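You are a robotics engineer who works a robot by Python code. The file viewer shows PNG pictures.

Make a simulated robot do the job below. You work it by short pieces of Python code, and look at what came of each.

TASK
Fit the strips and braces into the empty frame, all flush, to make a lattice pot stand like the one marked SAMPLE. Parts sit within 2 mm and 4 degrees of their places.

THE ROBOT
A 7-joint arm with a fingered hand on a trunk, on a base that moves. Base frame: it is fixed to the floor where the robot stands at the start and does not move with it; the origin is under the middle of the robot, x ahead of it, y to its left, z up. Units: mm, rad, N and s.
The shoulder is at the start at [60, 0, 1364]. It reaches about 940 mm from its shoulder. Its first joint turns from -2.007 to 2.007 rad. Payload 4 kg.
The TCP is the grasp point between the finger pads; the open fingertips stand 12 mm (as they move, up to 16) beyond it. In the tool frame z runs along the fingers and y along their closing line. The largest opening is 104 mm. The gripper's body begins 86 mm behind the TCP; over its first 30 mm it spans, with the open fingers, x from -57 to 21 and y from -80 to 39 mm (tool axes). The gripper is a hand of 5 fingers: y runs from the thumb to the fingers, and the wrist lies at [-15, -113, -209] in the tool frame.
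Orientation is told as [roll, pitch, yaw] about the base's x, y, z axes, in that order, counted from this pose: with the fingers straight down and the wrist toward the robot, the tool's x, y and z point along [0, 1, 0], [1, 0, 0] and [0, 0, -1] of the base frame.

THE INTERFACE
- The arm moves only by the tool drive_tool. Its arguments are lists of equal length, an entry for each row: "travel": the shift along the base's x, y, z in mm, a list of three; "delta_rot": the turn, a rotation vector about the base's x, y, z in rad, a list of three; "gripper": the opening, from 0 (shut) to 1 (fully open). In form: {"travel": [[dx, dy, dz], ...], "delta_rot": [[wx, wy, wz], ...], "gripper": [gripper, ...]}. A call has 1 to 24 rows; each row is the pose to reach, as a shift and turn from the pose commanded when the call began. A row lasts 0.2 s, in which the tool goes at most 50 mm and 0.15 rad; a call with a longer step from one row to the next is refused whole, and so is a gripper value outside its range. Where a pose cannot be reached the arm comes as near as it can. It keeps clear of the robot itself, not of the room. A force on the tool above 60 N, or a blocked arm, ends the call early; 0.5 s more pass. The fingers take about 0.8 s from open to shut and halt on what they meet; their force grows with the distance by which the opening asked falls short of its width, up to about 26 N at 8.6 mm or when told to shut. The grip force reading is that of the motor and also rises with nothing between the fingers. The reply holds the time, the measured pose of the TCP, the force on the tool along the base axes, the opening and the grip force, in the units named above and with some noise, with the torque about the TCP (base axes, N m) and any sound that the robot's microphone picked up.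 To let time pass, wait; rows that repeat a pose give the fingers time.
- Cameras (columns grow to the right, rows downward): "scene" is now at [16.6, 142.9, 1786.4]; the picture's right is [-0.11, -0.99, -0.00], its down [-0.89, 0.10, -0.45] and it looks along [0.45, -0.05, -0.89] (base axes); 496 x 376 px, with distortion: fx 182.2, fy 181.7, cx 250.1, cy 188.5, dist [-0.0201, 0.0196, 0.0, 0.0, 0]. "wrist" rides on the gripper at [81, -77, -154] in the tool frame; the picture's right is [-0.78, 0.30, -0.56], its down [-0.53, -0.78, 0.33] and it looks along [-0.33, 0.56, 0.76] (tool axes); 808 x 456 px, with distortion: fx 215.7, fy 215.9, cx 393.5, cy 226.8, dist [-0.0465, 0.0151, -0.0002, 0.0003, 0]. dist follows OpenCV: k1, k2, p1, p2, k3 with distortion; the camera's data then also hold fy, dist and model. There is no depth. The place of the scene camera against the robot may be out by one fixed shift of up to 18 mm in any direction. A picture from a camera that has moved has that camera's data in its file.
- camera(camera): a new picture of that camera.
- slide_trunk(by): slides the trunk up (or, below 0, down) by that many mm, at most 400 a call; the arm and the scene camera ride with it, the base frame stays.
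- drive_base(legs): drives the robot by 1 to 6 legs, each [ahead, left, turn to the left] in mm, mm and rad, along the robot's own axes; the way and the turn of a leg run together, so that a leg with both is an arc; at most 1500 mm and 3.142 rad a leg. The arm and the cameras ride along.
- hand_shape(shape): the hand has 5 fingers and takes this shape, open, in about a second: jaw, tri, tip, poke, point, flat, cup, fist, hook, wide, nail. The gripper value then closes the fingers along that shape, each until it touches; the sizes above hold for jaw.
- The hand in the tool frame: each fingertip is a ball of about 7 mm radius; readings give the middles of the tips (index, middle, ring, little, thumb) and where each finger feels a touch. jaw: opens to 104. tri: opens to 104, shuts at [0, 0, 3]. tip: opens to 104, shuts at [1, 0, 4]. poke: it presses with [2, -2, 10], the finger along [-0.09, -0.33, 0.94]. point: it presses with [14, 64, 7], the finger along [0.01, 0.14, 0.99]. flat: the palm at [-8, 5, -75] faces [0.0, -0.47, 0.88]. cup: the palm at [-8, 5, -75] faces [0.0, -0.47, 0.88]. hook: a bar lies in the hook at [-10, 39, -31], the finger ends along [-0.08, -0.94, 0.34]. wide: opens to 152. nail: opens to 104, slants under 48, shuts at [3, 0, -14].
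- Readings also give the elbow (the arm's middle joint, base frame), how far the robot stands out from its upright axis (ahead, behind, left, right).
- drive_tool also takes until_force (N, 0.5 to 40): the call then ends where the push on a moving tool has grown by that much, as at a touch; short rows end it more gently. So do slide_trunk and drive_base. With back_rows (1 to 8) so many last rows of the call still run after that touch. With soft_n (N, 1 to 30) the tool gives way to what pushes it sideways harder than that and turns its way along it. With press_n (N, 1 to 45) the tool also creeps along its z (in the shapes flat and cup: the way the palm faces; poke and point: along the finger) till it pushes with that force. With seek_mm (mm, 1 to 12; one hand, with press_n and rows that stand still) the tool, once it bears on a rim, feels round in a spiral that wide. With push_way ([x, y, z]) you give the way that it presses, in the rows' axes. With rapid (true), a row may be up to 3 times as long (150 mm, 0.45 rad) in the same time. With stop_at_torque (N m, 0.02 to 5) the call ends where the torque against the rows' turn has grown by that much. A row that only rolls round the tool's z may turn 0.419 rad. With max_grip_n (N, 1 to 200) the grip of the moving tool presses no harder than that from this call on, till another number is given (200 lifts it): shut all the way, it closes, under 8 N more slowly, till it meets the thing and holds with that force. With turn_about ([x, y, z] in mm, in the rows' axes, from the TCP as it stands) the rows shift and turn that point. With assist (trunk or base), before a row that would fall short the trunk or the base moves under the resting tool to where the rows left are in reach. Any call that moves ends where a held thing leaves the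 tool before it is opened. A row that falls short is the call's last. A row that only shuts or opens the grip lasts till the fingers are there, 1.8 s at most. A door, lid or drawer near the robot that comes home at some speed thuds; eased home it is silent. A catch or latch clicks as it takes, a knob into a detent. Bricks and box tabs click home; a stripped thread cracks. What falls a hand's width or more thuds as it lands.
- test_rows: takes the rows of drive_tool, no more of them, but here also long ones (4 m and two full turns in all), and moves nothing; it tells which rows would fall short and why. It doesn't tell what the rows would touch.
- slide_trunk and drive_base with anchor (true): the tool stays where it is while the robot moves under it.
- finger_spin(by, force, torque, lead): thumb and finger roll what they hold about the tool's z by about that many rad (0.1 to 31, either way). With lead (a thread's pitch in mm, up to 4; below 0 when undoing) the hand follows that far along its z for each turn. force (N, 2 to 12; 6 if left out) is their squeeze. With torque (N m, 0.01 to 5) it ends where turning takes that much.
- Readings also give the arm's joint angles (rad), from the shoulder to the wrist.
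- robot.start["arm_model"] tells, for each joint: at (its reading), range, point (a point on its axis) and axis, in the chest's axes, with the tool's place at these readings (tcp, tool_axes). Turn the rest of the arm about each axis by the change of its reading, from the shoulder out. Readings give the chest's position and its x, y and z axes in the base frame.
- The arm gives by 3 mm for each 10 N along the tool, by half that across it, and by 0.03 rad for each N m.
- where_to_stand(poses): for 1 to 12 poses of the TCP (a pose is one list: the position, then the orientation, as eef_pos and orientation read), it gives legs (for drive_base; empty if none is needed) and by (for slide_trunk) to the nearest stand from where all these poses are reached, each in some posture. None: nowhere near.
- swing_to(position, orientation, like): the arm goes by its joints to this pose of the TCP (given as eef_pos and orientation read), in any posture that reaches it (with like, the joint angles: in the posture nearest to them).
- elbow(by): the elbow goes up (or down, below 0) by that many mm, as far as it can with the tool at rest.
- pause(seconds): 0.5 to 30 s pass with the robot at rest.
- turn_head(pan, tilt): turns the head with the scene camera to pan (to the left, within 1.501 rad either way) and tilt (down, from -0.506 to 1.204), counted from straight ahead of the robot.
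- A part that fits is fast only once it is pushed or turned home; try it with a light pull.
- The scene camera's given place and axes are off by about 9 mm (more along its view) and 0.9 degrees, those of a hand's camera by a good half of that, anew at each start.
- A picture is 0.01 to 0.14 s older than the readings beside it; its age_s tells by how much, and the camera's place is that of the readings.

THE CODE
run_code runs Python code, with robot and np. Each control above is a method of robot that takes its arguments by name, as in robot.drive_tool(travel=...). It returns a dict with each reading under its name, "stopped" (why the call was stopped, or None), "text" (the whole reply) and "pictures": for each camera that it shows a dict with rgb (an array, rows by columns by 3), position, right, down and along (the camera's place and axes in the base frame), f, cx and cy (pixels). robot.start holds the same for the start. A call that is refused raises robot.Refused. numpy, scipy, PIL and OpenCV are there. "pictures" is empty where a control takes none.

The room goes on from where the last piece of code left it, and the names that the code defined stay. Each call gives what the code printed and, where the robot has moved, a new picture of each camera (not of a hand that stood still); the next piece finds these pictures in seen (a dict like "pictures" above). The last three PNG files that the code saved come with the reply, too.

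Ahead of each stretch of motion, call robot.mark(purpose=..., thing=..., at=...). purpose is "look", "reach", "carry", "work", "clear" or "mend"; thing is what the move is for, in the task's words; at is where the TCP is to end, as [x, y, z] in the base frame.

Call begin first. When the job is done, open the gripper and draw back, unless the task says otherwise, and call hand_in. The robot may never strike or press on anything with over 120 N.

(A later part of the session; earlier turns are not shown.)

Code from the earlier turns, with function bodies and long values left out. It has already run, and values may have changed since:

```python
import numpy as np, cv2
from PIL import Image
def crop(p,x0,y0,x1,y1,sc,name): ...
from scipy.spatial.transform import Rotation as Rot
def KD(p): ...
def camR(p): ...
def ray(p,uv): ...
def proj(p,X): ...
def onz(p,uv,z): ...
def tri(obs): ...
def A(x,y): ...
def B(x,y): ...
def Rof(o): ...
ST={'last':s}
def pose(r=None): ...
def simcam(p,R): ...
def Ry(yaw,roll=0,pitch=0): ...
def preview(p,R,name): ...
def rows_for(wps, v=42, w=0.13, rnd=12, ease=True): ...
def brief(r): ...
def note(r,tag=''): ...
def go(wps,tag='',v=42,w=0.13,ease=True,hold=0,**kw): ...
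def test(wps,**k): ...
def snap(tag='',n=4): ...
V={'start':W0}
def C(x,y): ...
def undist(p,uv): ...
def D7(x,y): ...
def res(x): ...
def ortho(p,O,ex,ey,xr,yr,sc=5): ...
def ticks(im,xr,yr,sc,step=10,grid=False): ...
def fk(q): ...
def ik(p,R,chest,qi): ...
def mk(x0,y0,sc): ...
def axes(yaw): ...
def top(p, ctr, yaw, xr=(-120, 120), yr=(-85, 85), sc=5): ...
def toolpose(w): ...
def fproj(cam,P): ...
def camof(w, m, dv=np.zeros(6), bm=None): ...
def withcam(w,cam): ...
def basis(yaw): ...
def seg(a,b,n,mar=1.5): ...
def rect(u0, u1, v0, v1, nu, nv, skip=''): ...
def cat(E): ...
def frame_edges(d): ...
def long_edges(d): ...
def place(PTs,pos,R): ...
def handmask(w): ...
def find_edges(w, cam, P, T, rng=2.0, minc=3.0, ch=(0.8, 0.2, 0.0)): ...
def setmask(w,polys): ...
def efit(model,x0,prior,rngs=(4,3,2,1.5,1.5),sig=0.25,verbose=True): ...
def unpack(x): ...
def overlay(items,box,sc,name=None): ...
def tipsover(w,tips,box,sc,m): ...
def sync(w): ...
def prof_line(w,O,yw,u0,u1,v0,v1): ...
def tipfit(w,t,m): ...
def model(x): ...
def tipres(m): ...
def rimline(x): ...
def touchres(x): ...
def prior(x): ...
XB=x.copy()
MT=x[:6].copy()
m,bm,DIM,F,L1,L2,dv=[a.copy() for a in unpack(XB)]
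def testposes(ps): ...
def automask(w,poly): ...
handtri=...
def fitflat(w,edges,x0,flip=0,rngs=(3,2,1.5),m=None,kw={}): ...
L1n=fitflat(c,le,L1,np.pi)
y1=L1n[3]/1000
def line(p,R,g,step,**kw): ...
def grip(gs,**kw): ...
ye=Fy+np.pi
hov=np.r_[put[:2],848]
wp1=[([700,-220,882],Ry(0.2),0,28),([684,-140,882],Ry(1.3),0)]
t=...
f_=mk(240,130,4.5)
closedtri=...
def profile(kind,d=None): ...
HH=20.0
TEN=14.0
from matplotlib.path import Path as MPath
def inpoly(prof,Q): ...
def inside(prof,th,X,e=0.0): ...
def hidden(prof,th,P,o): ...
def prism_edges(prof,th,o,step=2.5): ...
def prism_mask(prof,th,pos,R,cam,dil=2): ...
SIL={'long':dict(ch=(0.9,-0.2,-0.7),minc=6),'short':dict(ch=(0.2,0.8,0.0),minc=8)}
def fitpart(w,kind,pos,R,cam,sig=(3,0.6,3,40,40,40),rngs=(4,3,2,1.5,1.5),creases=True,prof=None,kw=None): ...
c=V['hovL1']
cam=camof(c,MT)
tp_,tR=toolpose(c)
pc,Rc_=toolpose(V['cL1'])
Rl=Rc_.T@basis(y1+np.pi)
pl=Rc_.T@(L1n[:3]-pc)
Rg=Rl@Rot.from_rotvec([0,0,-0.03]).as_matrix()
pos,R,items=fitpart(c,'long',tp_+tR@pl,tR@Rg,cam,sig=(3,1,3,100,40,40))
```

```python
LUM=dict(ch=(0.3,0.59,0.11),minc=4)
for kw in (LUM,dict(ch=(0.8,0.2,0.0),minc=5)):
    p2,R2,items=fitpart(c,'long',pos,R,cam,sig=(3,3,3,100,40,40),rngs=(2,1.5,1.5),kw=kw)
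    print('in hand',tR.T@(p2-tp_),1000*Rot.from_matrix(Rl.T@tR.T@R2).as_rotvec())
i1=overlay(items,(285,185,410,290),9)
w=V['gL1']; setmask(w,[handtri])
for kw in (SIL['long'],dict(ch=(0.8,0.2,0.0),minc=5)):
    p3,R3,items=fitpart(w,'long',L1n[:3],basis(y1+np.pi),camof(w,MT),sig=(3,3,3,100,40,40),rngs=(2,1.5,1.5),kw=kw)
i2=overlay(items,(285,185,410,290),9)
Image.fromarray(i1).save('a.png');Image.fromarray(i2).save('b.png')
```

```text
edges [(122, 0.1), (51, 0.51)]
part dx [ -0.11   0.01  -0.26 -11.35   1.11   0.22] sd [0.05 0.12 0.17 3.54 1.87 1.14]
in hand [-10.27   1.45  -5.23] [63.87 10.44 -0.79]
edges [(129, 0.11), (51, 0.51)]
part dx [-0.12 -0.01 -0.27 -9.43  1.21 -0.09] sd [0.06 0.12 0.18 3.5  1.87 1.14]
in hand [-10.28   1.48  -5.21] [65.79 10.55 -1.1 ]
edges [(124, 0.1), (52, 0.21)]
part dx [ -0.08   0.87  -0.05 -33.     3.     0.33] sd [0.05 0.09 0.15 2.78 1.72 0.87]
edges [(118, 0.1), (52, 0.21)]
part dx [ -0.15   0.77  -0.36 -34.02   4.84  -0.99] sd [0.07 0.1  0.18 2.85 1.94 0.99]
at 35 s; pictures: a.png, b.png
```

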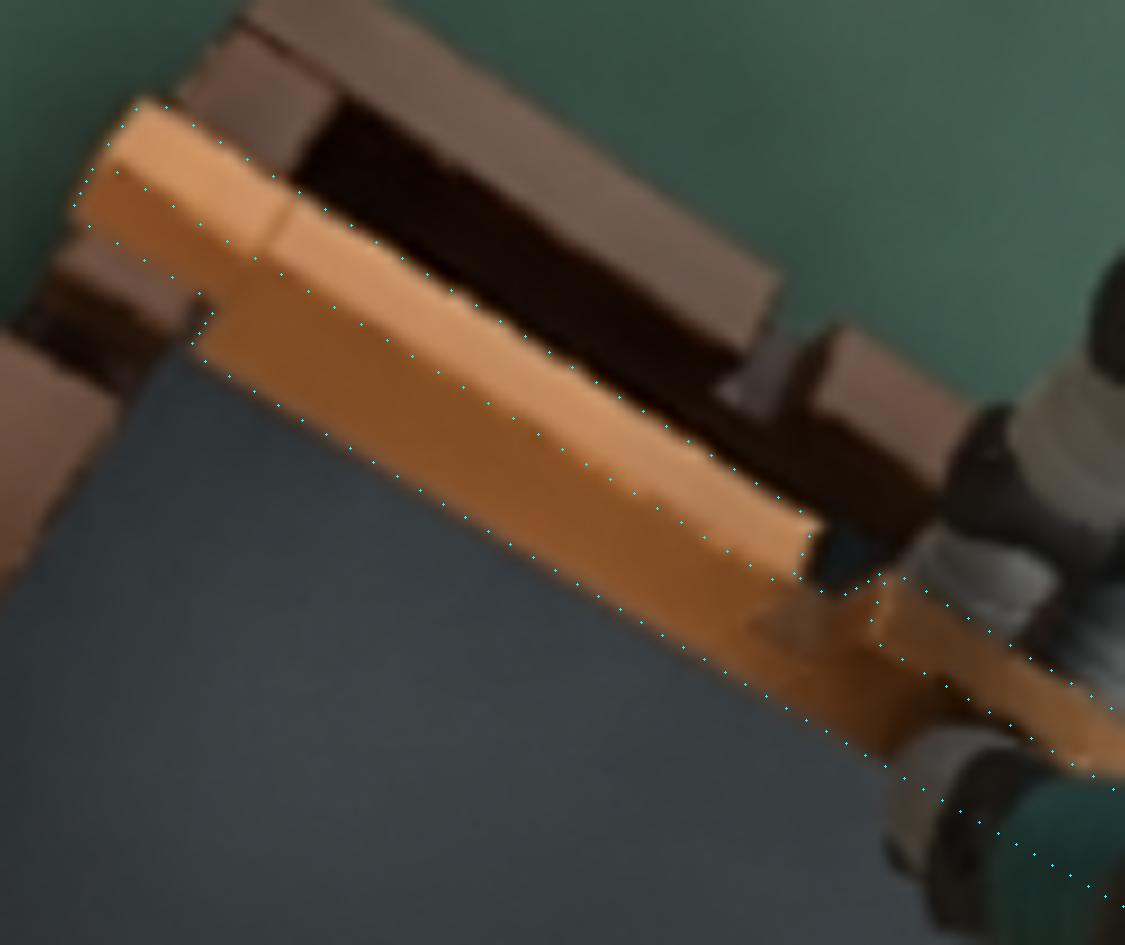

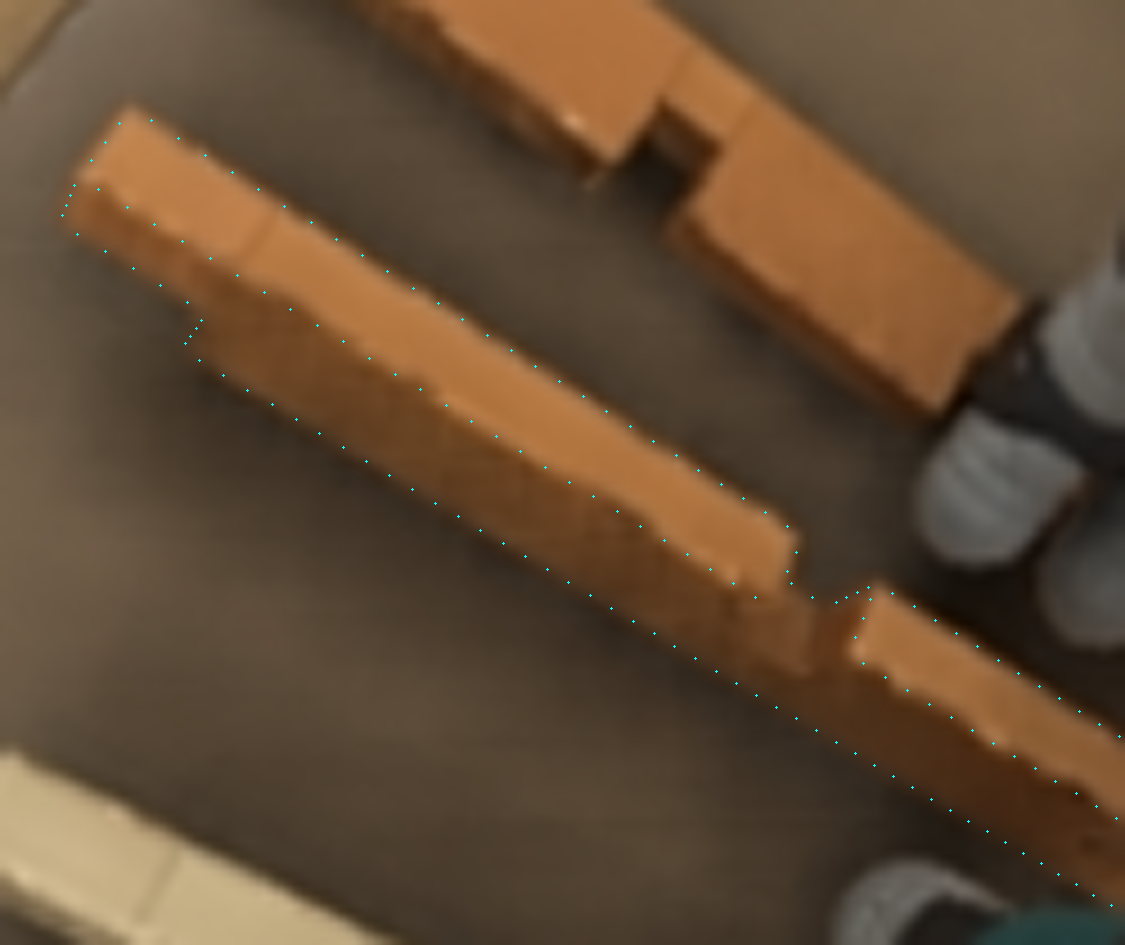

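```python
inh=(tR.T@(p2-tp_),tR.T@R2)
prof,th=profile('long')
for k in('liftL1','midL1','hovL1'):
    w=V[k]; setmask(w,closedtri); a,b=toolpose(w)
    w['mask']|=prism_mask(prof,th,a+b@inh[0],b@inh[1],camof(w,MT),2)
names=['start','sample','stand','preL2','gL2','liftL1','midL1','hovL1','preL1','gL1']
def model(x):
    m,bm,d,F,L1,L2,dv=unpack(x); out=[]
    fe=place(frame_edges(d),F[:3],basis(F[3]/1000)); le=long_edges(d)
    l1=place(le,L1[:3],basis(L1[3]/1000+np.pi)); l2=place(le,np.r_[L2[:2],L1[2]],basis(L2[2]/1000))
    for i,k in enumerate(names):
        cam=camof(V[k],m,dv[i],bm if i<2 else None)
        if k not in('preL2','gL2','preL1','gL1'): out.append((V[k],cam,*fe,{}))
        if k in('start','stand','preL2','gL2','preL1','gL1'): out.append((V[k],cam,*l1,{}))
        if k in('start','stand','preL2'): out.append((V[k],cam,*l2,{}))
    return out
x,sd,obs=efit(model,np.r_[XB,np.zeros(30)],prior,rngs=(3.5,2.5,1.5,1.5))
for a,b in zip(unpack(x),unpack(sd)): print(a,'+-',b if b.ndim==1 else '')
print(tipres(x[:6]),touchres(x))
M=model(x)
_=overlay([m for m in M if m[0] is V['hovL1']],(195,170,470,425),4.5,'a.png')
_=overlay([m for m in M if m[0] is V['midL1']],(100,60,480,400),3,'b.png')
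```

```text
edges [(260, 0.19), (111, 0.3), (85, 0.3), (142, 0.2), (240, 0.19), (14, 0.1), (53, 0.11), (116, 0.1), (66, 0.11), (114, 0.15), (137, 0.2), (201, 0.2), (218, 0.25), (63, 0.2), (72, 0.18)]
[ 2.31 -4.86 -3.12  1.34 -2.   -4.9 ] +- [0.26 0.27 0.46 0.81 0.71 1.09]
[ 0.93 -0.96 -0.48] +- [0.61 0.91 1.14]
[214.89 151.34  13.57  43.87 -53.88   8.98   7.82   8.8 ] +- [0.2  0.16 0.03 0.05 0.08 0.05 0.02 0.07]
[ 693.87  -21.24  811.43 -159.96] +- [0.29 0.27 0.51 1.1 ]
[ 771.15 -304.98  807.15 -301.76] +- [0.25 0.27 0.5  1.26]
[ 866.21 -334.47 -303.15] +- [0.29 0.29 1.67]
[[-0.11  0.21  0.42 -0.26 -0.8   1.32]
 [ 0.17 -0.27  0.6  -0.58 -0.24  0.4 ]
 [-0.34  0.15 -0.68  0.08  0.61 -0.38]
 [-0.27 -1.08  0.32  1.64  0.03 -0.27]
 [ 0.4   0.37 -0.18  0.27  0.03  1.17]
 [-0.3   0.68  0.28 -0.39  1.35  0.46]
 [ 0.69 -0.13  0.22 -0.21 -2.36  0.13]
 [-0.42 -0.44  0.35  1.64  0.46 -0.67]
 [-0.11  0.03 -1.43  1.38 -0.45 -0.45]
 [ 0.3   0.48  0.11  1.41 -0.53 -0.95]] +- 
[-0.16 -0.51  0.01 -0.4   1.06  1.03 -0.53  1.36] 0.707989093273903
at 35 s; pictures: a.png, b.png
```

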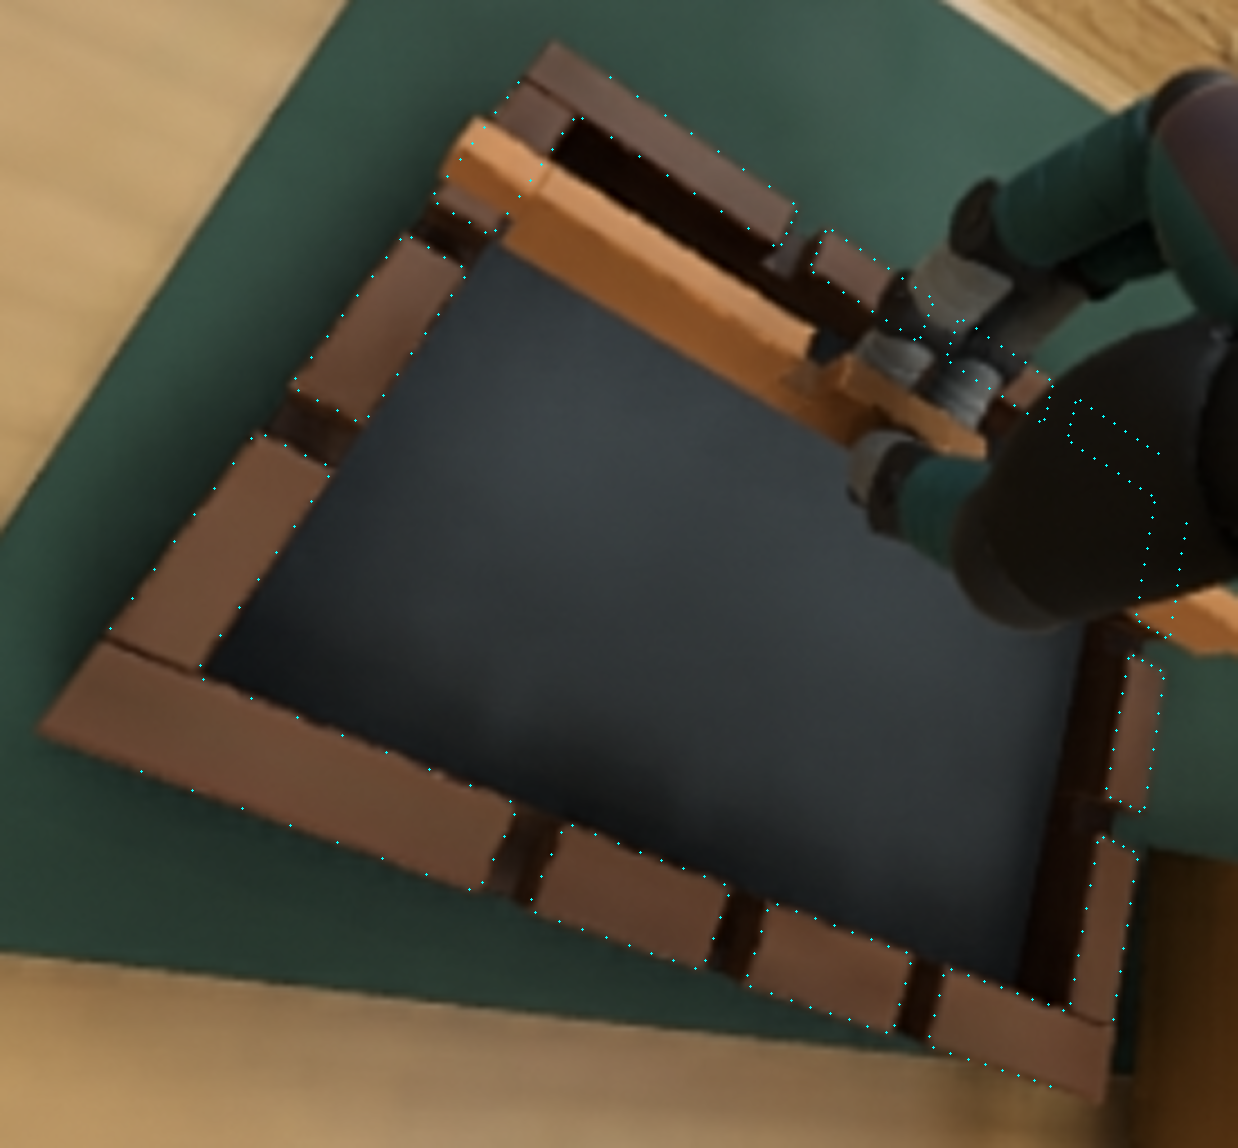

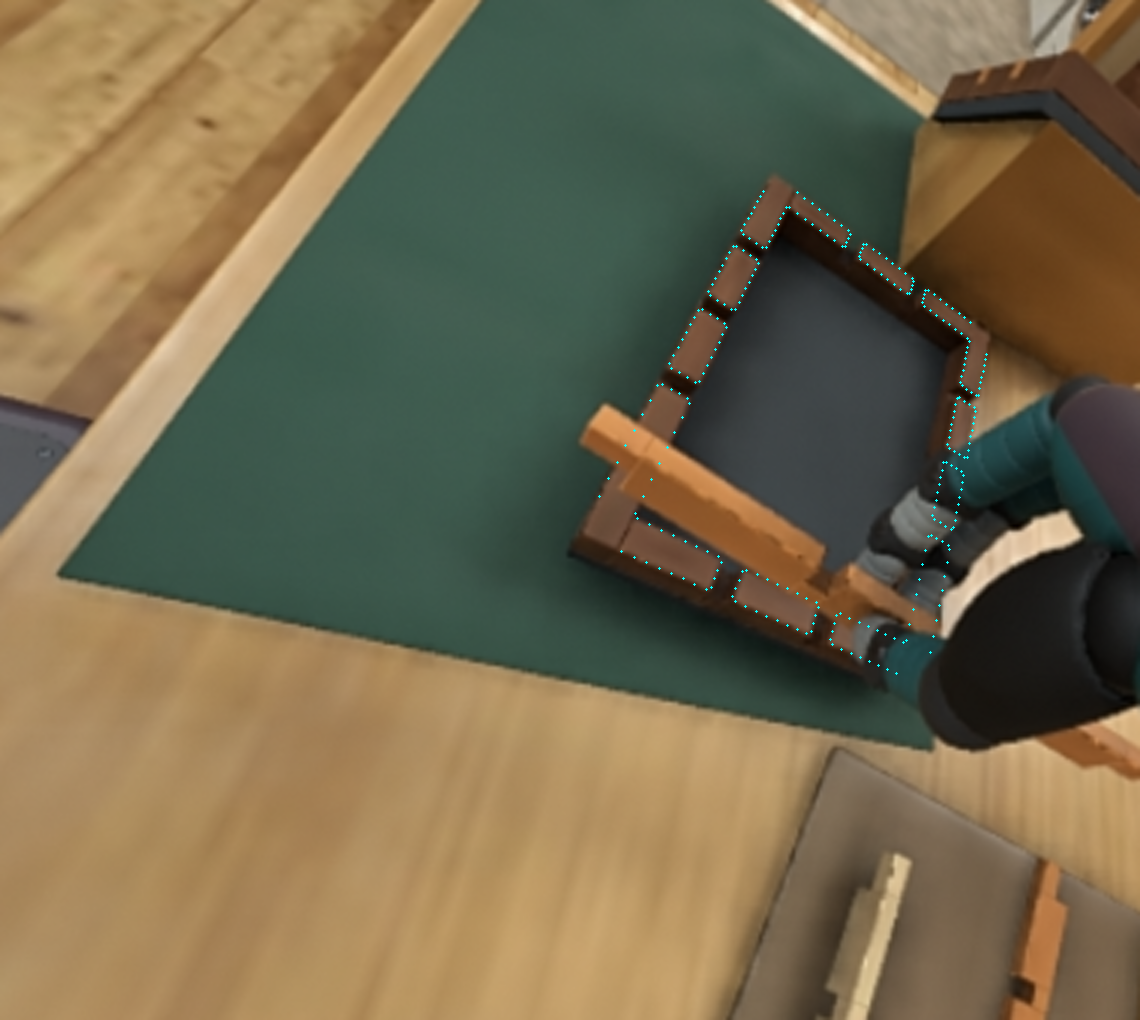

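```python
XB=x.copy(); MT=x[:6].copy(); m,bm,DIM,F,L1,L2,dv=[a.copy() for a in unpack(XB)]
# effective height from upright reference views
for k in('gL1','preL1'):
    for HH in(20,19.5,19):
        w=V[k]; print(k,HH); _=fitpart(w,'long',L1[:3],basis(L1[3]/1000+np.pi),camof(w,MT,dv[names.index(k)]),sig=(3,3,3,100,40,40),rngs=(2,1.5,1.5),kw=dict(ch=(0.8,0.2,0.0),minc=5))
HH=19.5
FP=[F[:3].copy(),basis(F[3]/1000)]
RED=dict(ch=(0.8,0.2,0.0),minc=5)
PLACED=[]
def fitframe(w,cam,rngs=(3,2,1.5,1.5),sig=(2,2,1,3,3,10)):
    fe=frame_edges(DIM); sig=np.array(sig,float)
    def ps(x): return FP[0]+FP[1]@x[:3],FP[1]@Rot.from_rotvec(x[3:]/1000).as_matrix()
    mod=lambda x:[(w,cam,*place(fe,*ps(x)),{})]
    x,sd,obs=efit(mod,np.zeros(6),lambda x:x/sig,rngs=rngs); print('frame dx',x,'sd',sd)
    return (*ps(x),mod(x))
HOLD={}
def measure(tag,kind,goal,box=None,kw=RED,rngs=(3,2,1.5,1.5),creases=True,hand=None,new=True):
    w=snap(tag) if new else V[tag]; sync(w); cam=camof(w,MT); a,b=toolpose(w)
    setmask(w,hand or closedtri)
    pos,R,it1=fitpart(w,kind,a+b@HOLD['p'],b@HOLD['R'],cam,sig=(2,2,2,60,30,30),rngs=rngs,kw=kw,creases=creases)
    HOLD['p'],HOLD['R']=b.T@(pos-a),b.T@R
    w['mask']=w['mask']|prism_mask(*profile(kind),pos,R,cam,2)
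    for k2,u,R2 in PLACED: w['mask']|=prism_mask(*profile(k2),FP[0]+FP[1]@u,FP[1]@R2,cam,1)&topmask(k2,u,R2,cam)
    fp,fR,it2=fitframe(w,cam)
    gp,gR=goal; e=fR.T@(pos-fp)-gp; er=1000*Rot.from_matrix(fR.T@R@gR.T).as_rotvec()
    print('OFF (u,v,w)',e,'rot',er,'| mid',e+fR.T@R@[0,0,-10]+[0,0,10]); print('in hand',HOLD['p'])
    HOLD['f']=(fp,fR); HOLD['e']=(e,er)
    if box: overlay(it1+it2,box,min(1300/(box[2]-box[0]),1000/(box[3]-box[1])),'a.png')
    return e,er
def topmask(k2,u,R2,cam):
    pr,th=profile(k2); L=pr[:,0].max()
    return prism_mask(np.array([(-L,0),(-L,-1),(L,-1),(L,0)]),th,FP[0]+FP[1]@u,FP[1]@R2,cam,2)
def toolfor(goal,h,d=(0,0),rot=(0,0,0)):
    fp,fR=HOLD['f']; R=fR@Rot.from_rotvec(np.array(rot)/1000).as_matrix()@goal[1]; pos=fp+fR@(goal[0]+[d[0],d[1],h])
    tR=R@HOLD['R'].T; return pos-tR@HOLD['p'],tR
HOLD.update(p=inh[0],R=inh[1])
goal=(np.array([0,-DIM[3]/2,0]),np.eye(3))
e,er=measure('hovL1','long',goal,(195,170,500,425),new=False)
```

```text
gL1 20
edges [(118, 0.1), (53, 0.21)]
part dx [ -0.18  -0.28  -0.51 -33.26   4.59  -1.63] sd [0.07 0.1  0.17 2.85 1.89 0.97]
gL1 19.5
edges [(115, 0.1), (53, 0.3)]
part dx [ -0.13  -0.24  -0.44 -22.51   3.03  -0.84] sd [0.07 0.1  0.18 2.98 1.98 1.04]
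gL1 19
edges [(115, 0.1), (53, 0.29)]
part dx [ -0.12  -0.23  -0.4  -10.69   2.86  -0.72] sd [0.07 0.1  0.18 3.11 1.99 1.07]
preL1 20
edges [(101, 0.1), (45, 0.3)]
part dx [ -0.05  -0.1   -0.17 -30.7    5.79  -2.11] sd [0.07 0.12 0.23 3.16 2.48 1.21]
preL1 19.5
edges [(99, 0.1), (45, 0.28)]
part dx [ -0.05  -0.06  -0.11 -20.96   5.56  -2.08] sd [0.08 0.12 0.24 3.27 2.5  1.25]
preL1 19
edges [(99, 0.1), (45, 0.29)]
part dx [ -0.02  -0.05  -0.03 -10.46   4.62  -1.52] sd [0.08 0.12 0.24 3.38 2.46 1.25]
tool [672.75 -26.29 846.15] [   4.68   -6.92 2981.65]
edges [(126, 0.1), (53, 0.6)]
part dx [ 0.31  0.11  0.19 17.08 -0.33  0.42] sd [0.06 0.12 0.18 3.64 1.92 1.19]
edges [(218, 0.27)]
frame dx [-0.46  0.36 -0.32  1.54 -2.35  0.6 ] sd [0.04 0.03 0.07 1.27 0.84 0.38]
OFF (u,v,w) [-1.09  0.25 40.45] rot [72.32  8.02 -1.15] | mid [-1.17  0.98 40.48]
in hand [-9.96  1.38 -5.4 ]
at 35 s; pictures: a.png
```

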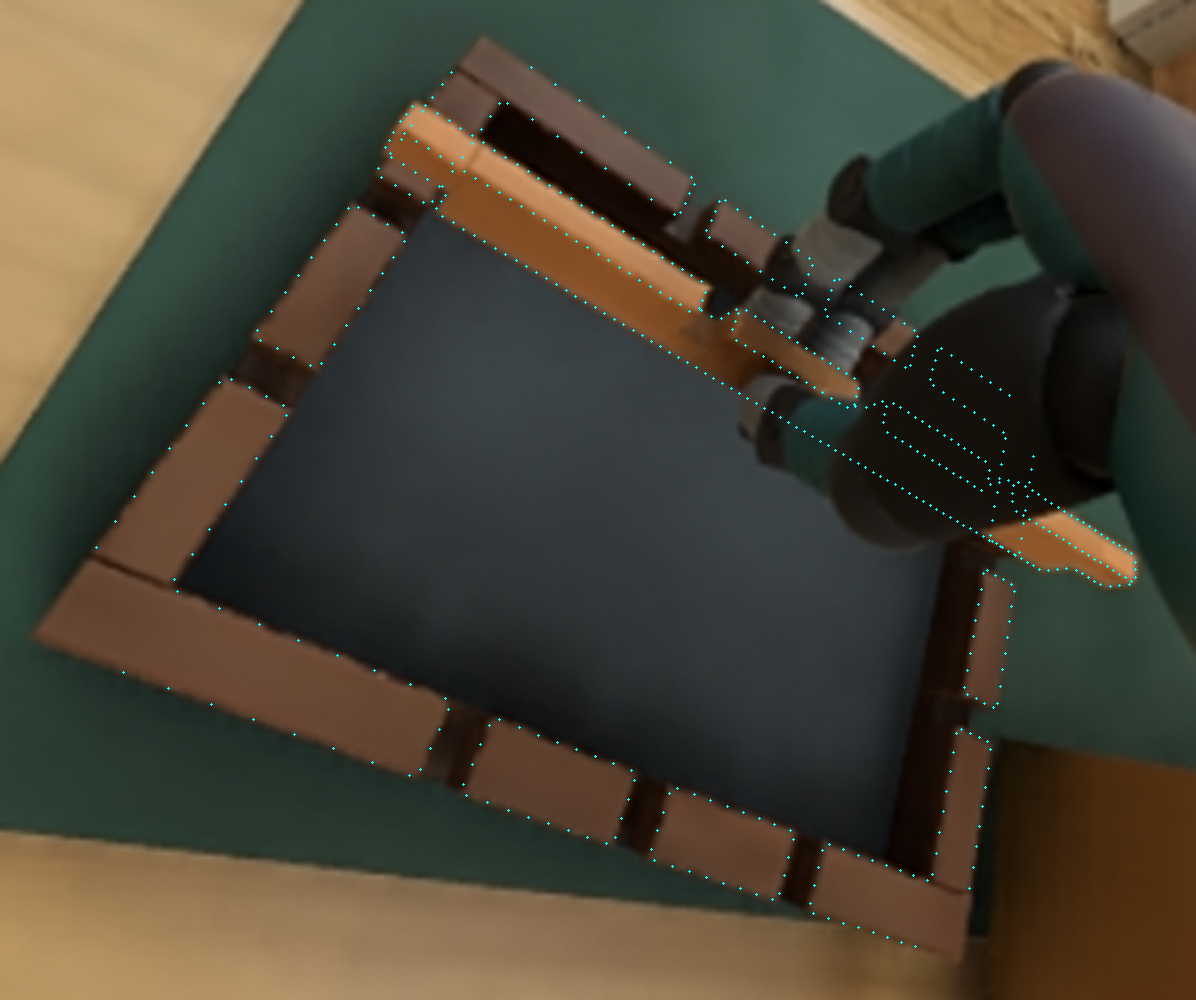

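```python
p_,R_=toolfor(goal,24,rot=(-8,0,0)); print(p_)
r=line(p_,R_,0,3,first=4,until_force=3)
e,er=measure('L1a','long',goal,(215,150,510,425))
```

```text
[671.92 -27.34 829.69]
t 36.7 stop None pos [671.2, -28.2, 831.3] ori [0.012, -0.079, 2.981] F [-0.1, -1.1, 0.1] T [0.02, 0.02, 0.01] w 7.4 gf 16.1
tool [672.57 -28.23 831.54] [  12.47  -81.51 2980.94]
edges [(122, 0.1), (53, 0.51)]
part dx [ 0.   -0.02 -0.03 -0.58  0.27 -0.42] sd [0.06 0.12 0.18 3.7  1.91 1.22]
edges [(210, 0.21)]
frame dx [-0.22  0.37  0.08  1.32 -3.17  0.15] sd [0.04 0.02 0.06 1.1  0.75 0.36]
OFF (u,v,w) [ 0.57  0.73 25.41] rot [-2.64  1.34 -1.32] | mid [ 0.55  0.71 25.41]
in hand [-9.96  1.4  -5.37]
at 37 s; pictures: scene, wrist, a.png
```

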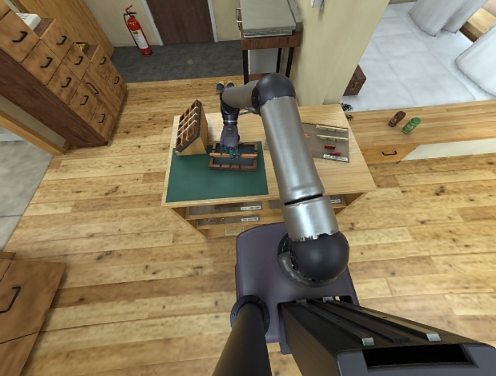

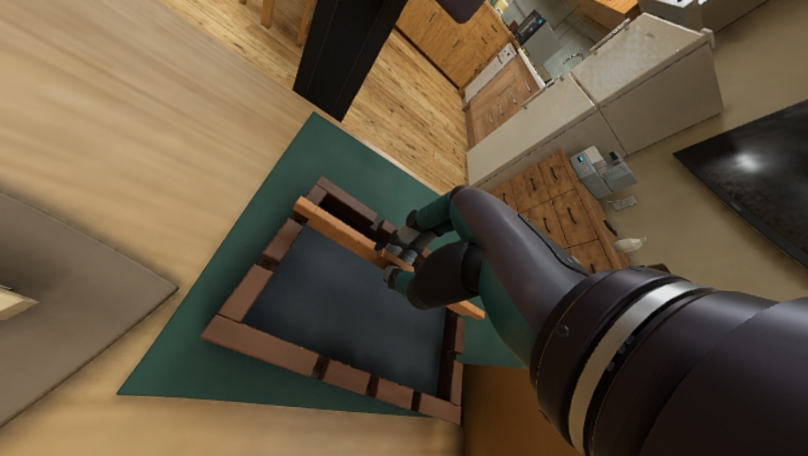

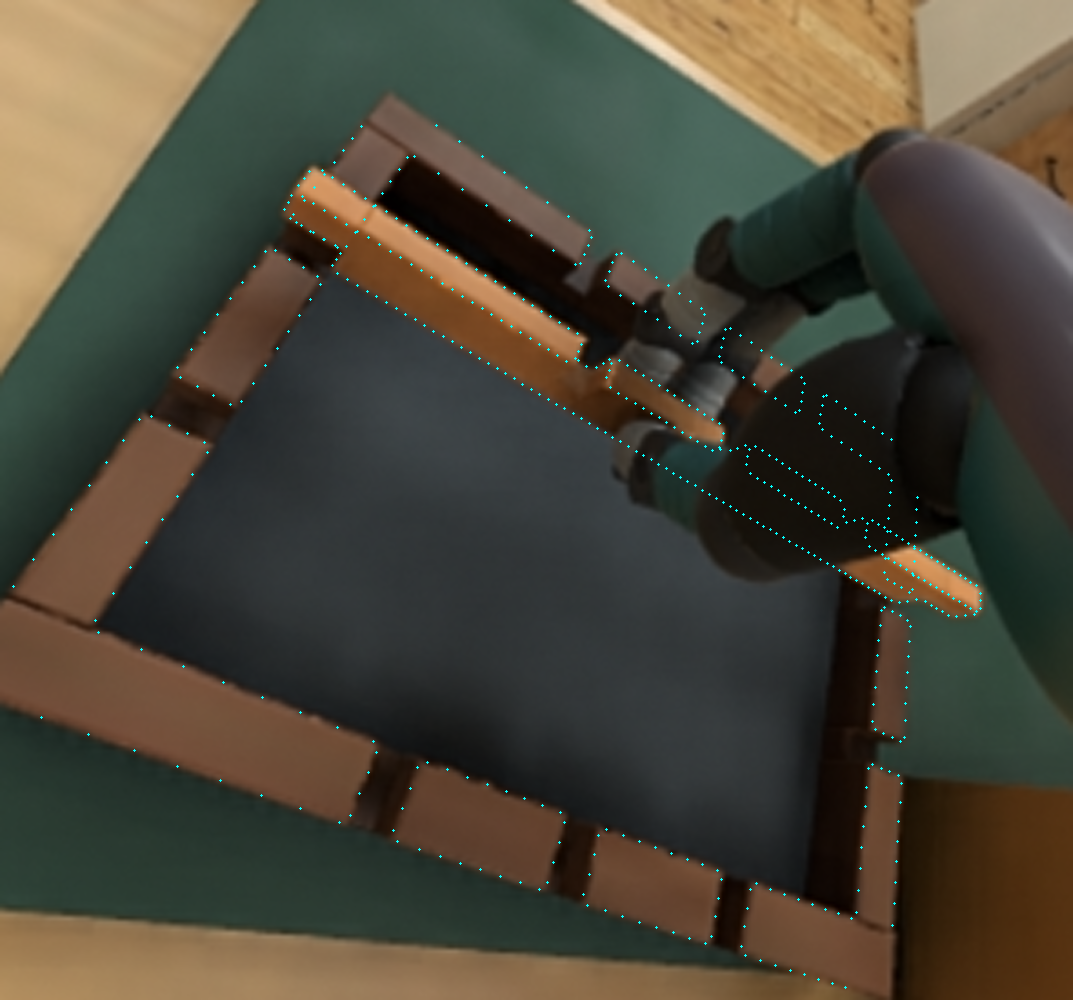

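```python
p_,R_=toolfor(goal,13,rot=(-5,0,0))
r=line(p_,R_,0,1.5,first=2,until_force=3)
e,er=measure('L1b','long',goal,(215,150,510,425))
```

```text
t 39.2 stop None pos [670.3, -28.6, 819.9] ori [0.013, -0.08, 2.981] F [0.5, 0.7, -0.7] T [0.0, 0.0, 0.02] w 7.9 gf 16.1
tool [670.94 -27.72 819.61] [  13.99  -79.16 2982.36]
edges [(120, 0.1), (51, 0.49)]
part dx [ -0.07   0.21   0.06 -11.32  -3.77   5.14] sd [0.06 0.12 0.18 3.64 1.92 1.2 ]
edges [(204, 0.29)]
frame dx [-0.26  0.13  0.55  1.65 -2.83  2.63] sd [0.03 0.02 0.06 1.11 0.72 0.34]
OFF (u,v,w) [ 0.18 -0.56 13.07] rot [-11.94  -4.26   2.87] | mid [ 0.22 -0.68 13.07]
in hand [-10.03   1.2   -5.46]
at 39 s; pictures: scene, wrist, a.png
```

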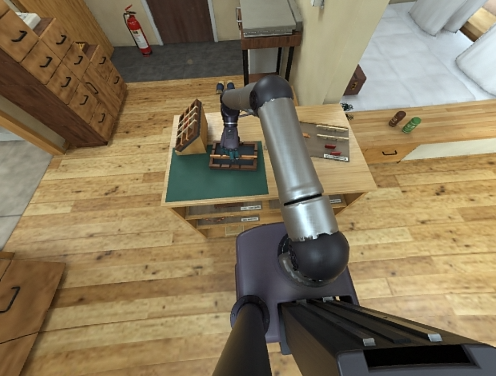

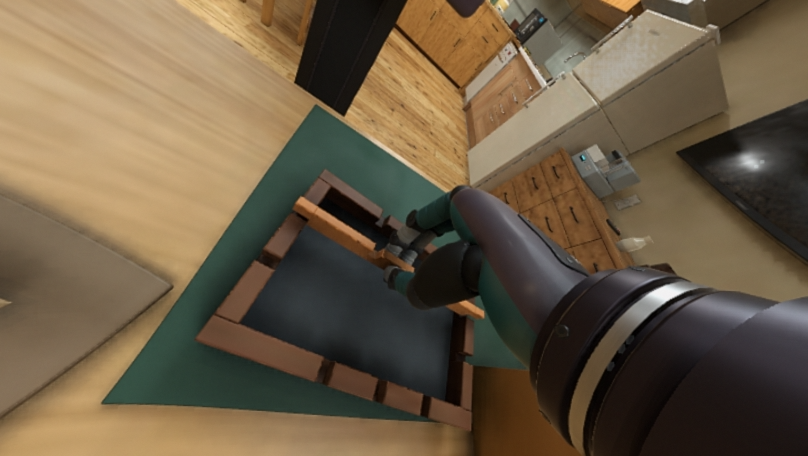

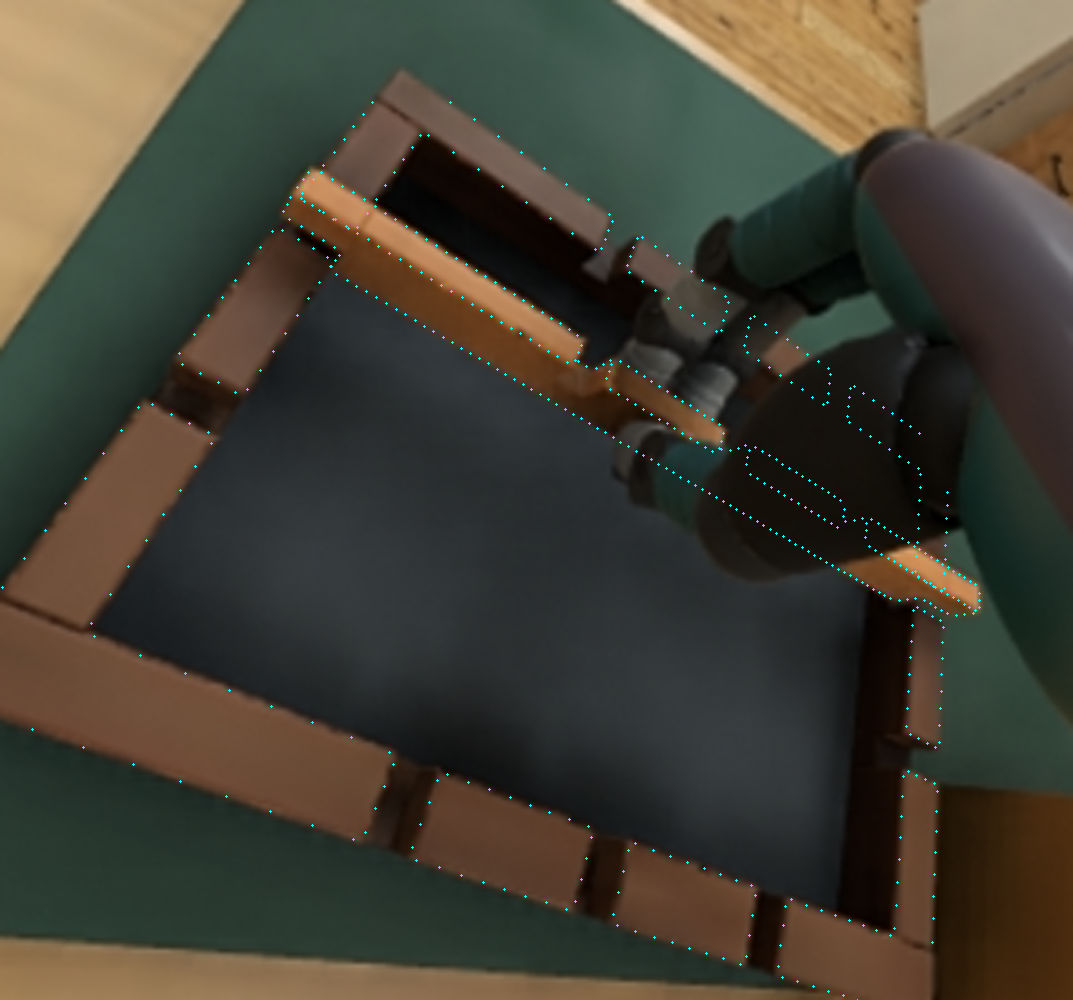

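```python
p_,R_=toolfor(goal,-0.5,d=(0.1,-0.1),rot=(-10,-2,0.8))
r=line(p_,R_,0,1.2,first=1,until_force=4)
e,er=measure('L1c','long',goal,(215,150,510,425))
```

```text
t 41.8 stop stopped in row 11: the force on the tool changed by as much as was asked; the commanded pose now lies on the row's line, as far along as the tool got pos [670.1, -29.2, 810.3] ori [0.013, -0.08, 2.98] F [-0.4, 0.0, -0.3] T [0.01, 0.01, -0.03] w 8.0 gf 15.9
tool [671.   -28.29 811.23] [  11.02  -81.24 2979.36]
edges [(112, 0.1), (52, 0.3)]
part dx [ 0.09  0.13  0.16 -0.34  8.5  -6.23] sd [0.07 0.12 0.19 3.33 2.12 1.3 ]
edges [(198, 0.29)]
frame dx [ 0.1   0.13  1.    0.32  0.62 -1.77] sd [0.03 0.02 0.06 1.   0.7  0.36]
OFF (u,v,w) [ 0.54 -0.25  4.4 ] rot [-13.03   3.7   -2.25] | mid [ 0.51 -0.38  4.4 ]
in hand [-9.94  1.07 -5.62]
at 42 s; pictures: scene, wrist, a.png
```

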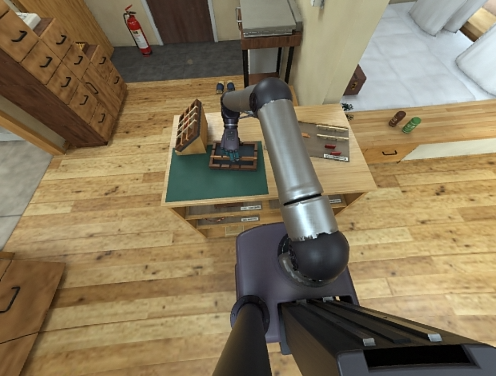

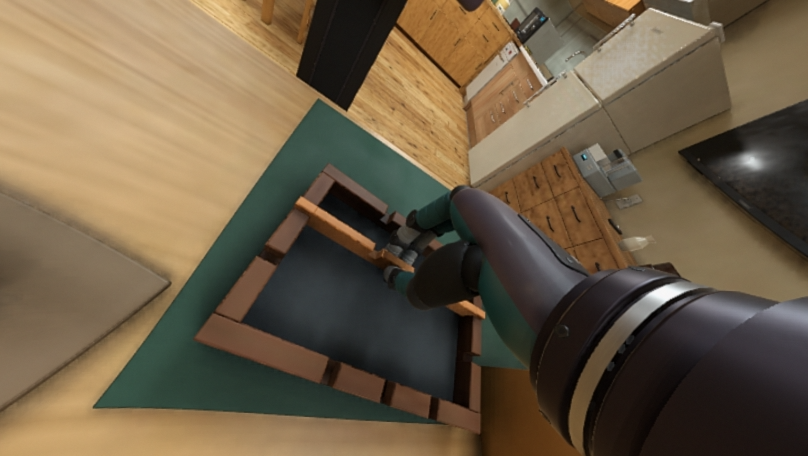

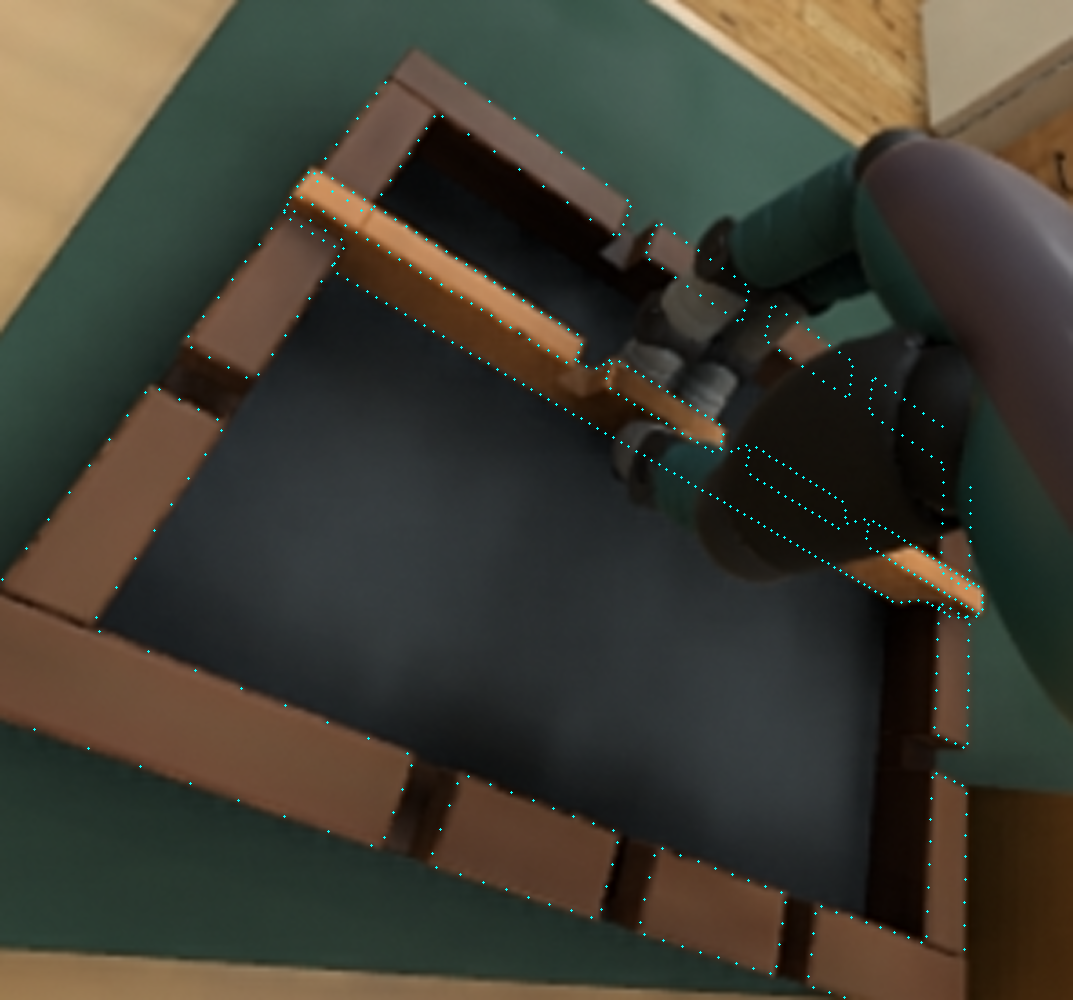

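```python
robot.mark(purpose="work",thing="near long strip (press home)",at=(ST['cp']-[0,0,4.4]).tolist())
r=line(ST['cp']-[0,0,9],ST['cR'],0,1.0,until_force=14)
print(r['text'].split('\n')[-3:],r.get('sound'))
e,er=measure('L1d','long',goal,(215,150,510,425))
```

```text
t 43.9 stop None pos [671.0, -27.8, 805.3] ori [0.011, -0.08, 2.98] F [-4.3, -0.3, 5.8] T [0.01, 0.0, 0.0] w 8.0 gf 15.7
['chest position: [141.0, -196.0, 1111.1]', 'chest axes: [[1.0, -0.0033, -0.0015], [0.0033, 1.0, -0.001], [0.0015, 0.001, 1.0]]', 'head pan, tilt: [-0.112, 1.105]'] None
tool [672.5  -26.95 804.67] [  11.38  -80.89 2981.98]
edges [(106, 0.11), (52, 0.71)]
part dx [ 0.11 -0.54  0.35  2.2   1.72 -2.64] sd [0.08 0.15 0.22 3.79 2.59 1.57]
edges [(198, 0.25)]
frame dx [-0.81  0.73 -0.43  2.12 -1.48  0.74] sd [0.03 0.02 0.05 0.95 0.68 0.34]
OFF (u,v,w) [-0.06 -0.15 -0.34] rot [-12.29   7.13  -4.76] | mid [-0.13 -0.27 -0.34]
in hand [-9.83  1.64 -5.93]
at 44 s; pictures: scene, wrist, a.png
```

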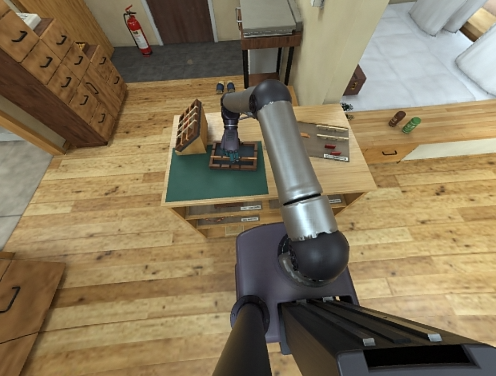

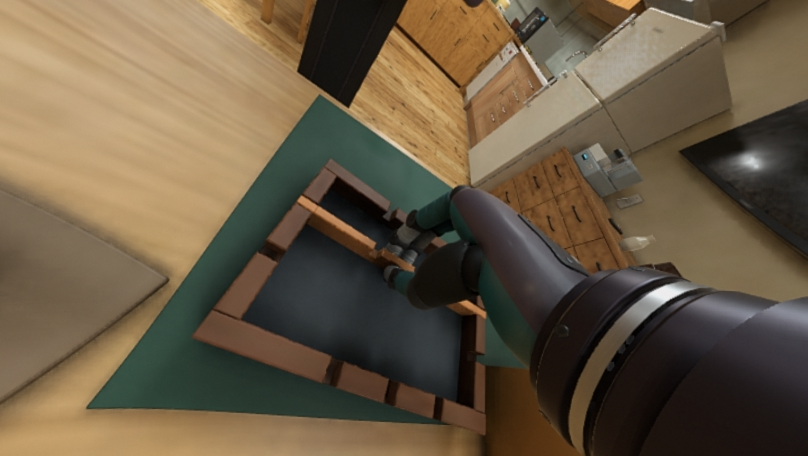

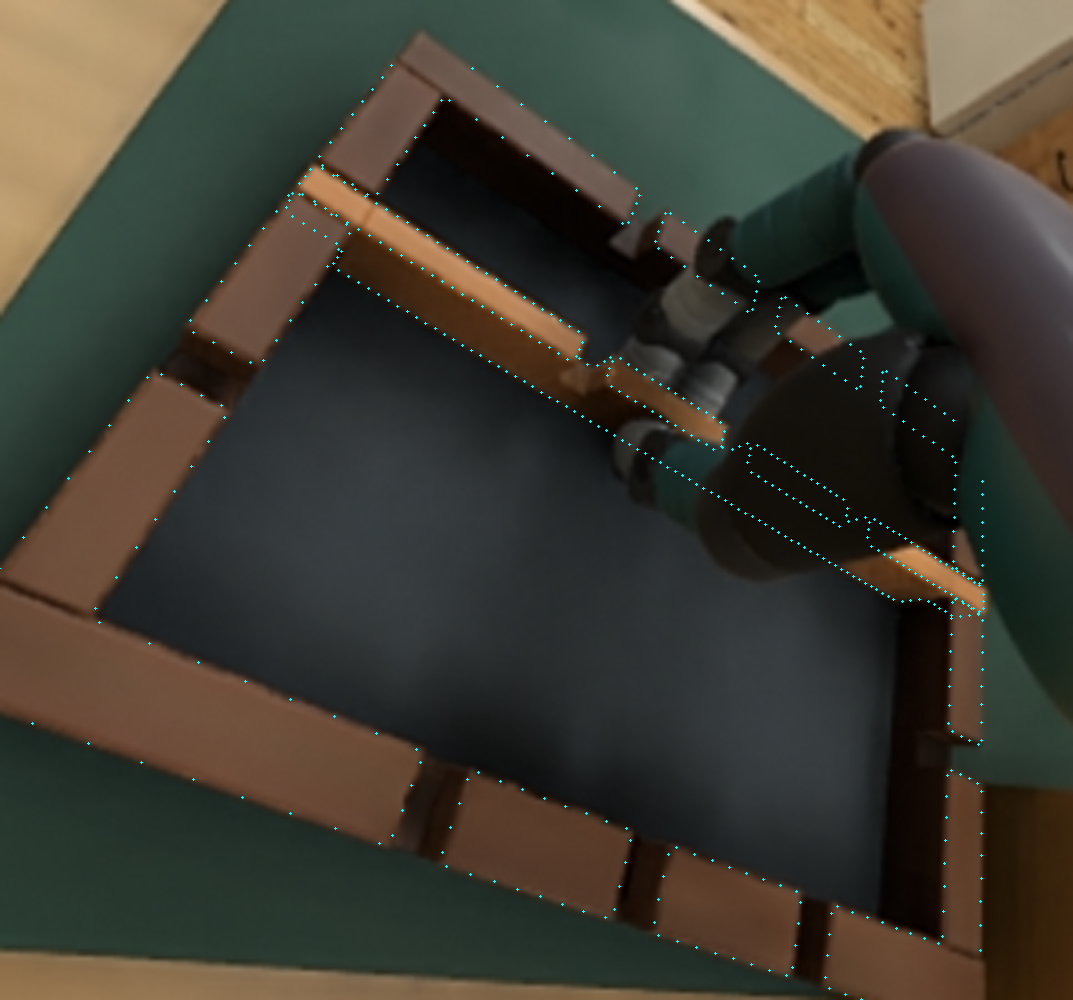

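```python
PLACED.append(('long',goal[0].copy(),np.eye(3)))
HOLD0=dict(HOLD)
cp=ST['cp'].copy(); cR=ST['cR'].copy()
robot.mark(purpose="clear",thing="near long strip",at=(cp+[0,0,45]).tolist())
r=robot.drive_tool(travel=[[0,0,1.5],[0,0,2.5],[0,0,2.5],[0,0,6],[0,0,11],[0,0,18],[0,0,28],[0,0,40],[0,0,47]],delta_rot=[[0,0,0]]*9,gripper=[0.05,0.14,0.2,0.2,0.2,0.2,0.2,0.2,0.2]); note(r); ST['g']=0.2
c=snap('relL1'); sync(c); print(r['joint angles'])
crop(c,190,150,500,430,3.6,'a.png')
# the fallen strip, from the last view of it
def flatR(yaw): return basis(yaw)@Rot.from_rotvec([np.pi/2,0,0]).as_matrix()
w=V['gL1']; TZ=L1[2]-20
p2=np.r_[L2[:2],TZ+4]+basis(L2[2]/1000)@[-8.5,-67.7,0]
pF,RF,items=fitpart(w,'long',p2,flatR(L2[2]/1000-0.064),camof(w,MT,dv[names.index('gL1')]),sig=(5,.3,5,3,60,3),kw=RED,creases=False)
_=overlay(items,(280,140,500,330),5,'b.png')
rim=rimline(XB); ru=(rim[1]-rim[0]); ru/=np.linalg.norm(ru); ryaw=np.arctan2(ru[0],-ru[1]); RB=basis(ryaw); print(rim,ryaw,TZ)
RO=np.r_[rim[1][:2],TZ]; print('strip top-edge middle in rim axes',RB.T@(pF-RO),RB.T@RF[:,0])
```

```text
t 46.7 stop None pos [670.5, -28.5, 849.0] ori [0.011, -0.08, 2.98] F [0.3, -0.5, 0.5] T [0.01, -0.01, 0.0] w 20.8 gf 0.1
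tool [670.17 -26.78 847.12] [  11.5   -80.37 2981.96]
[-0.161, 1.213, 0.243, 0.935, 0.077, 1.663, -2.676]
edges [(83, 0.3)]
part dx [-1.64 -0.5  -0.44 -3.76 -3.58  1.9 ] sd [0.08 0.23 0.22 2.94 2.87 2.72]
[[ 920.29 -244.88  793.15]
 [ 896.56 -321.21  793.15]] -0.3014391942246262 787.1481703400752
strip top-edge middle in rim axes [ 11.45 -92.17   3.5 ] [ 1.   -0.07  0.  ]
at 47 s; pictures: scene, wrist, a.png, b.png
```

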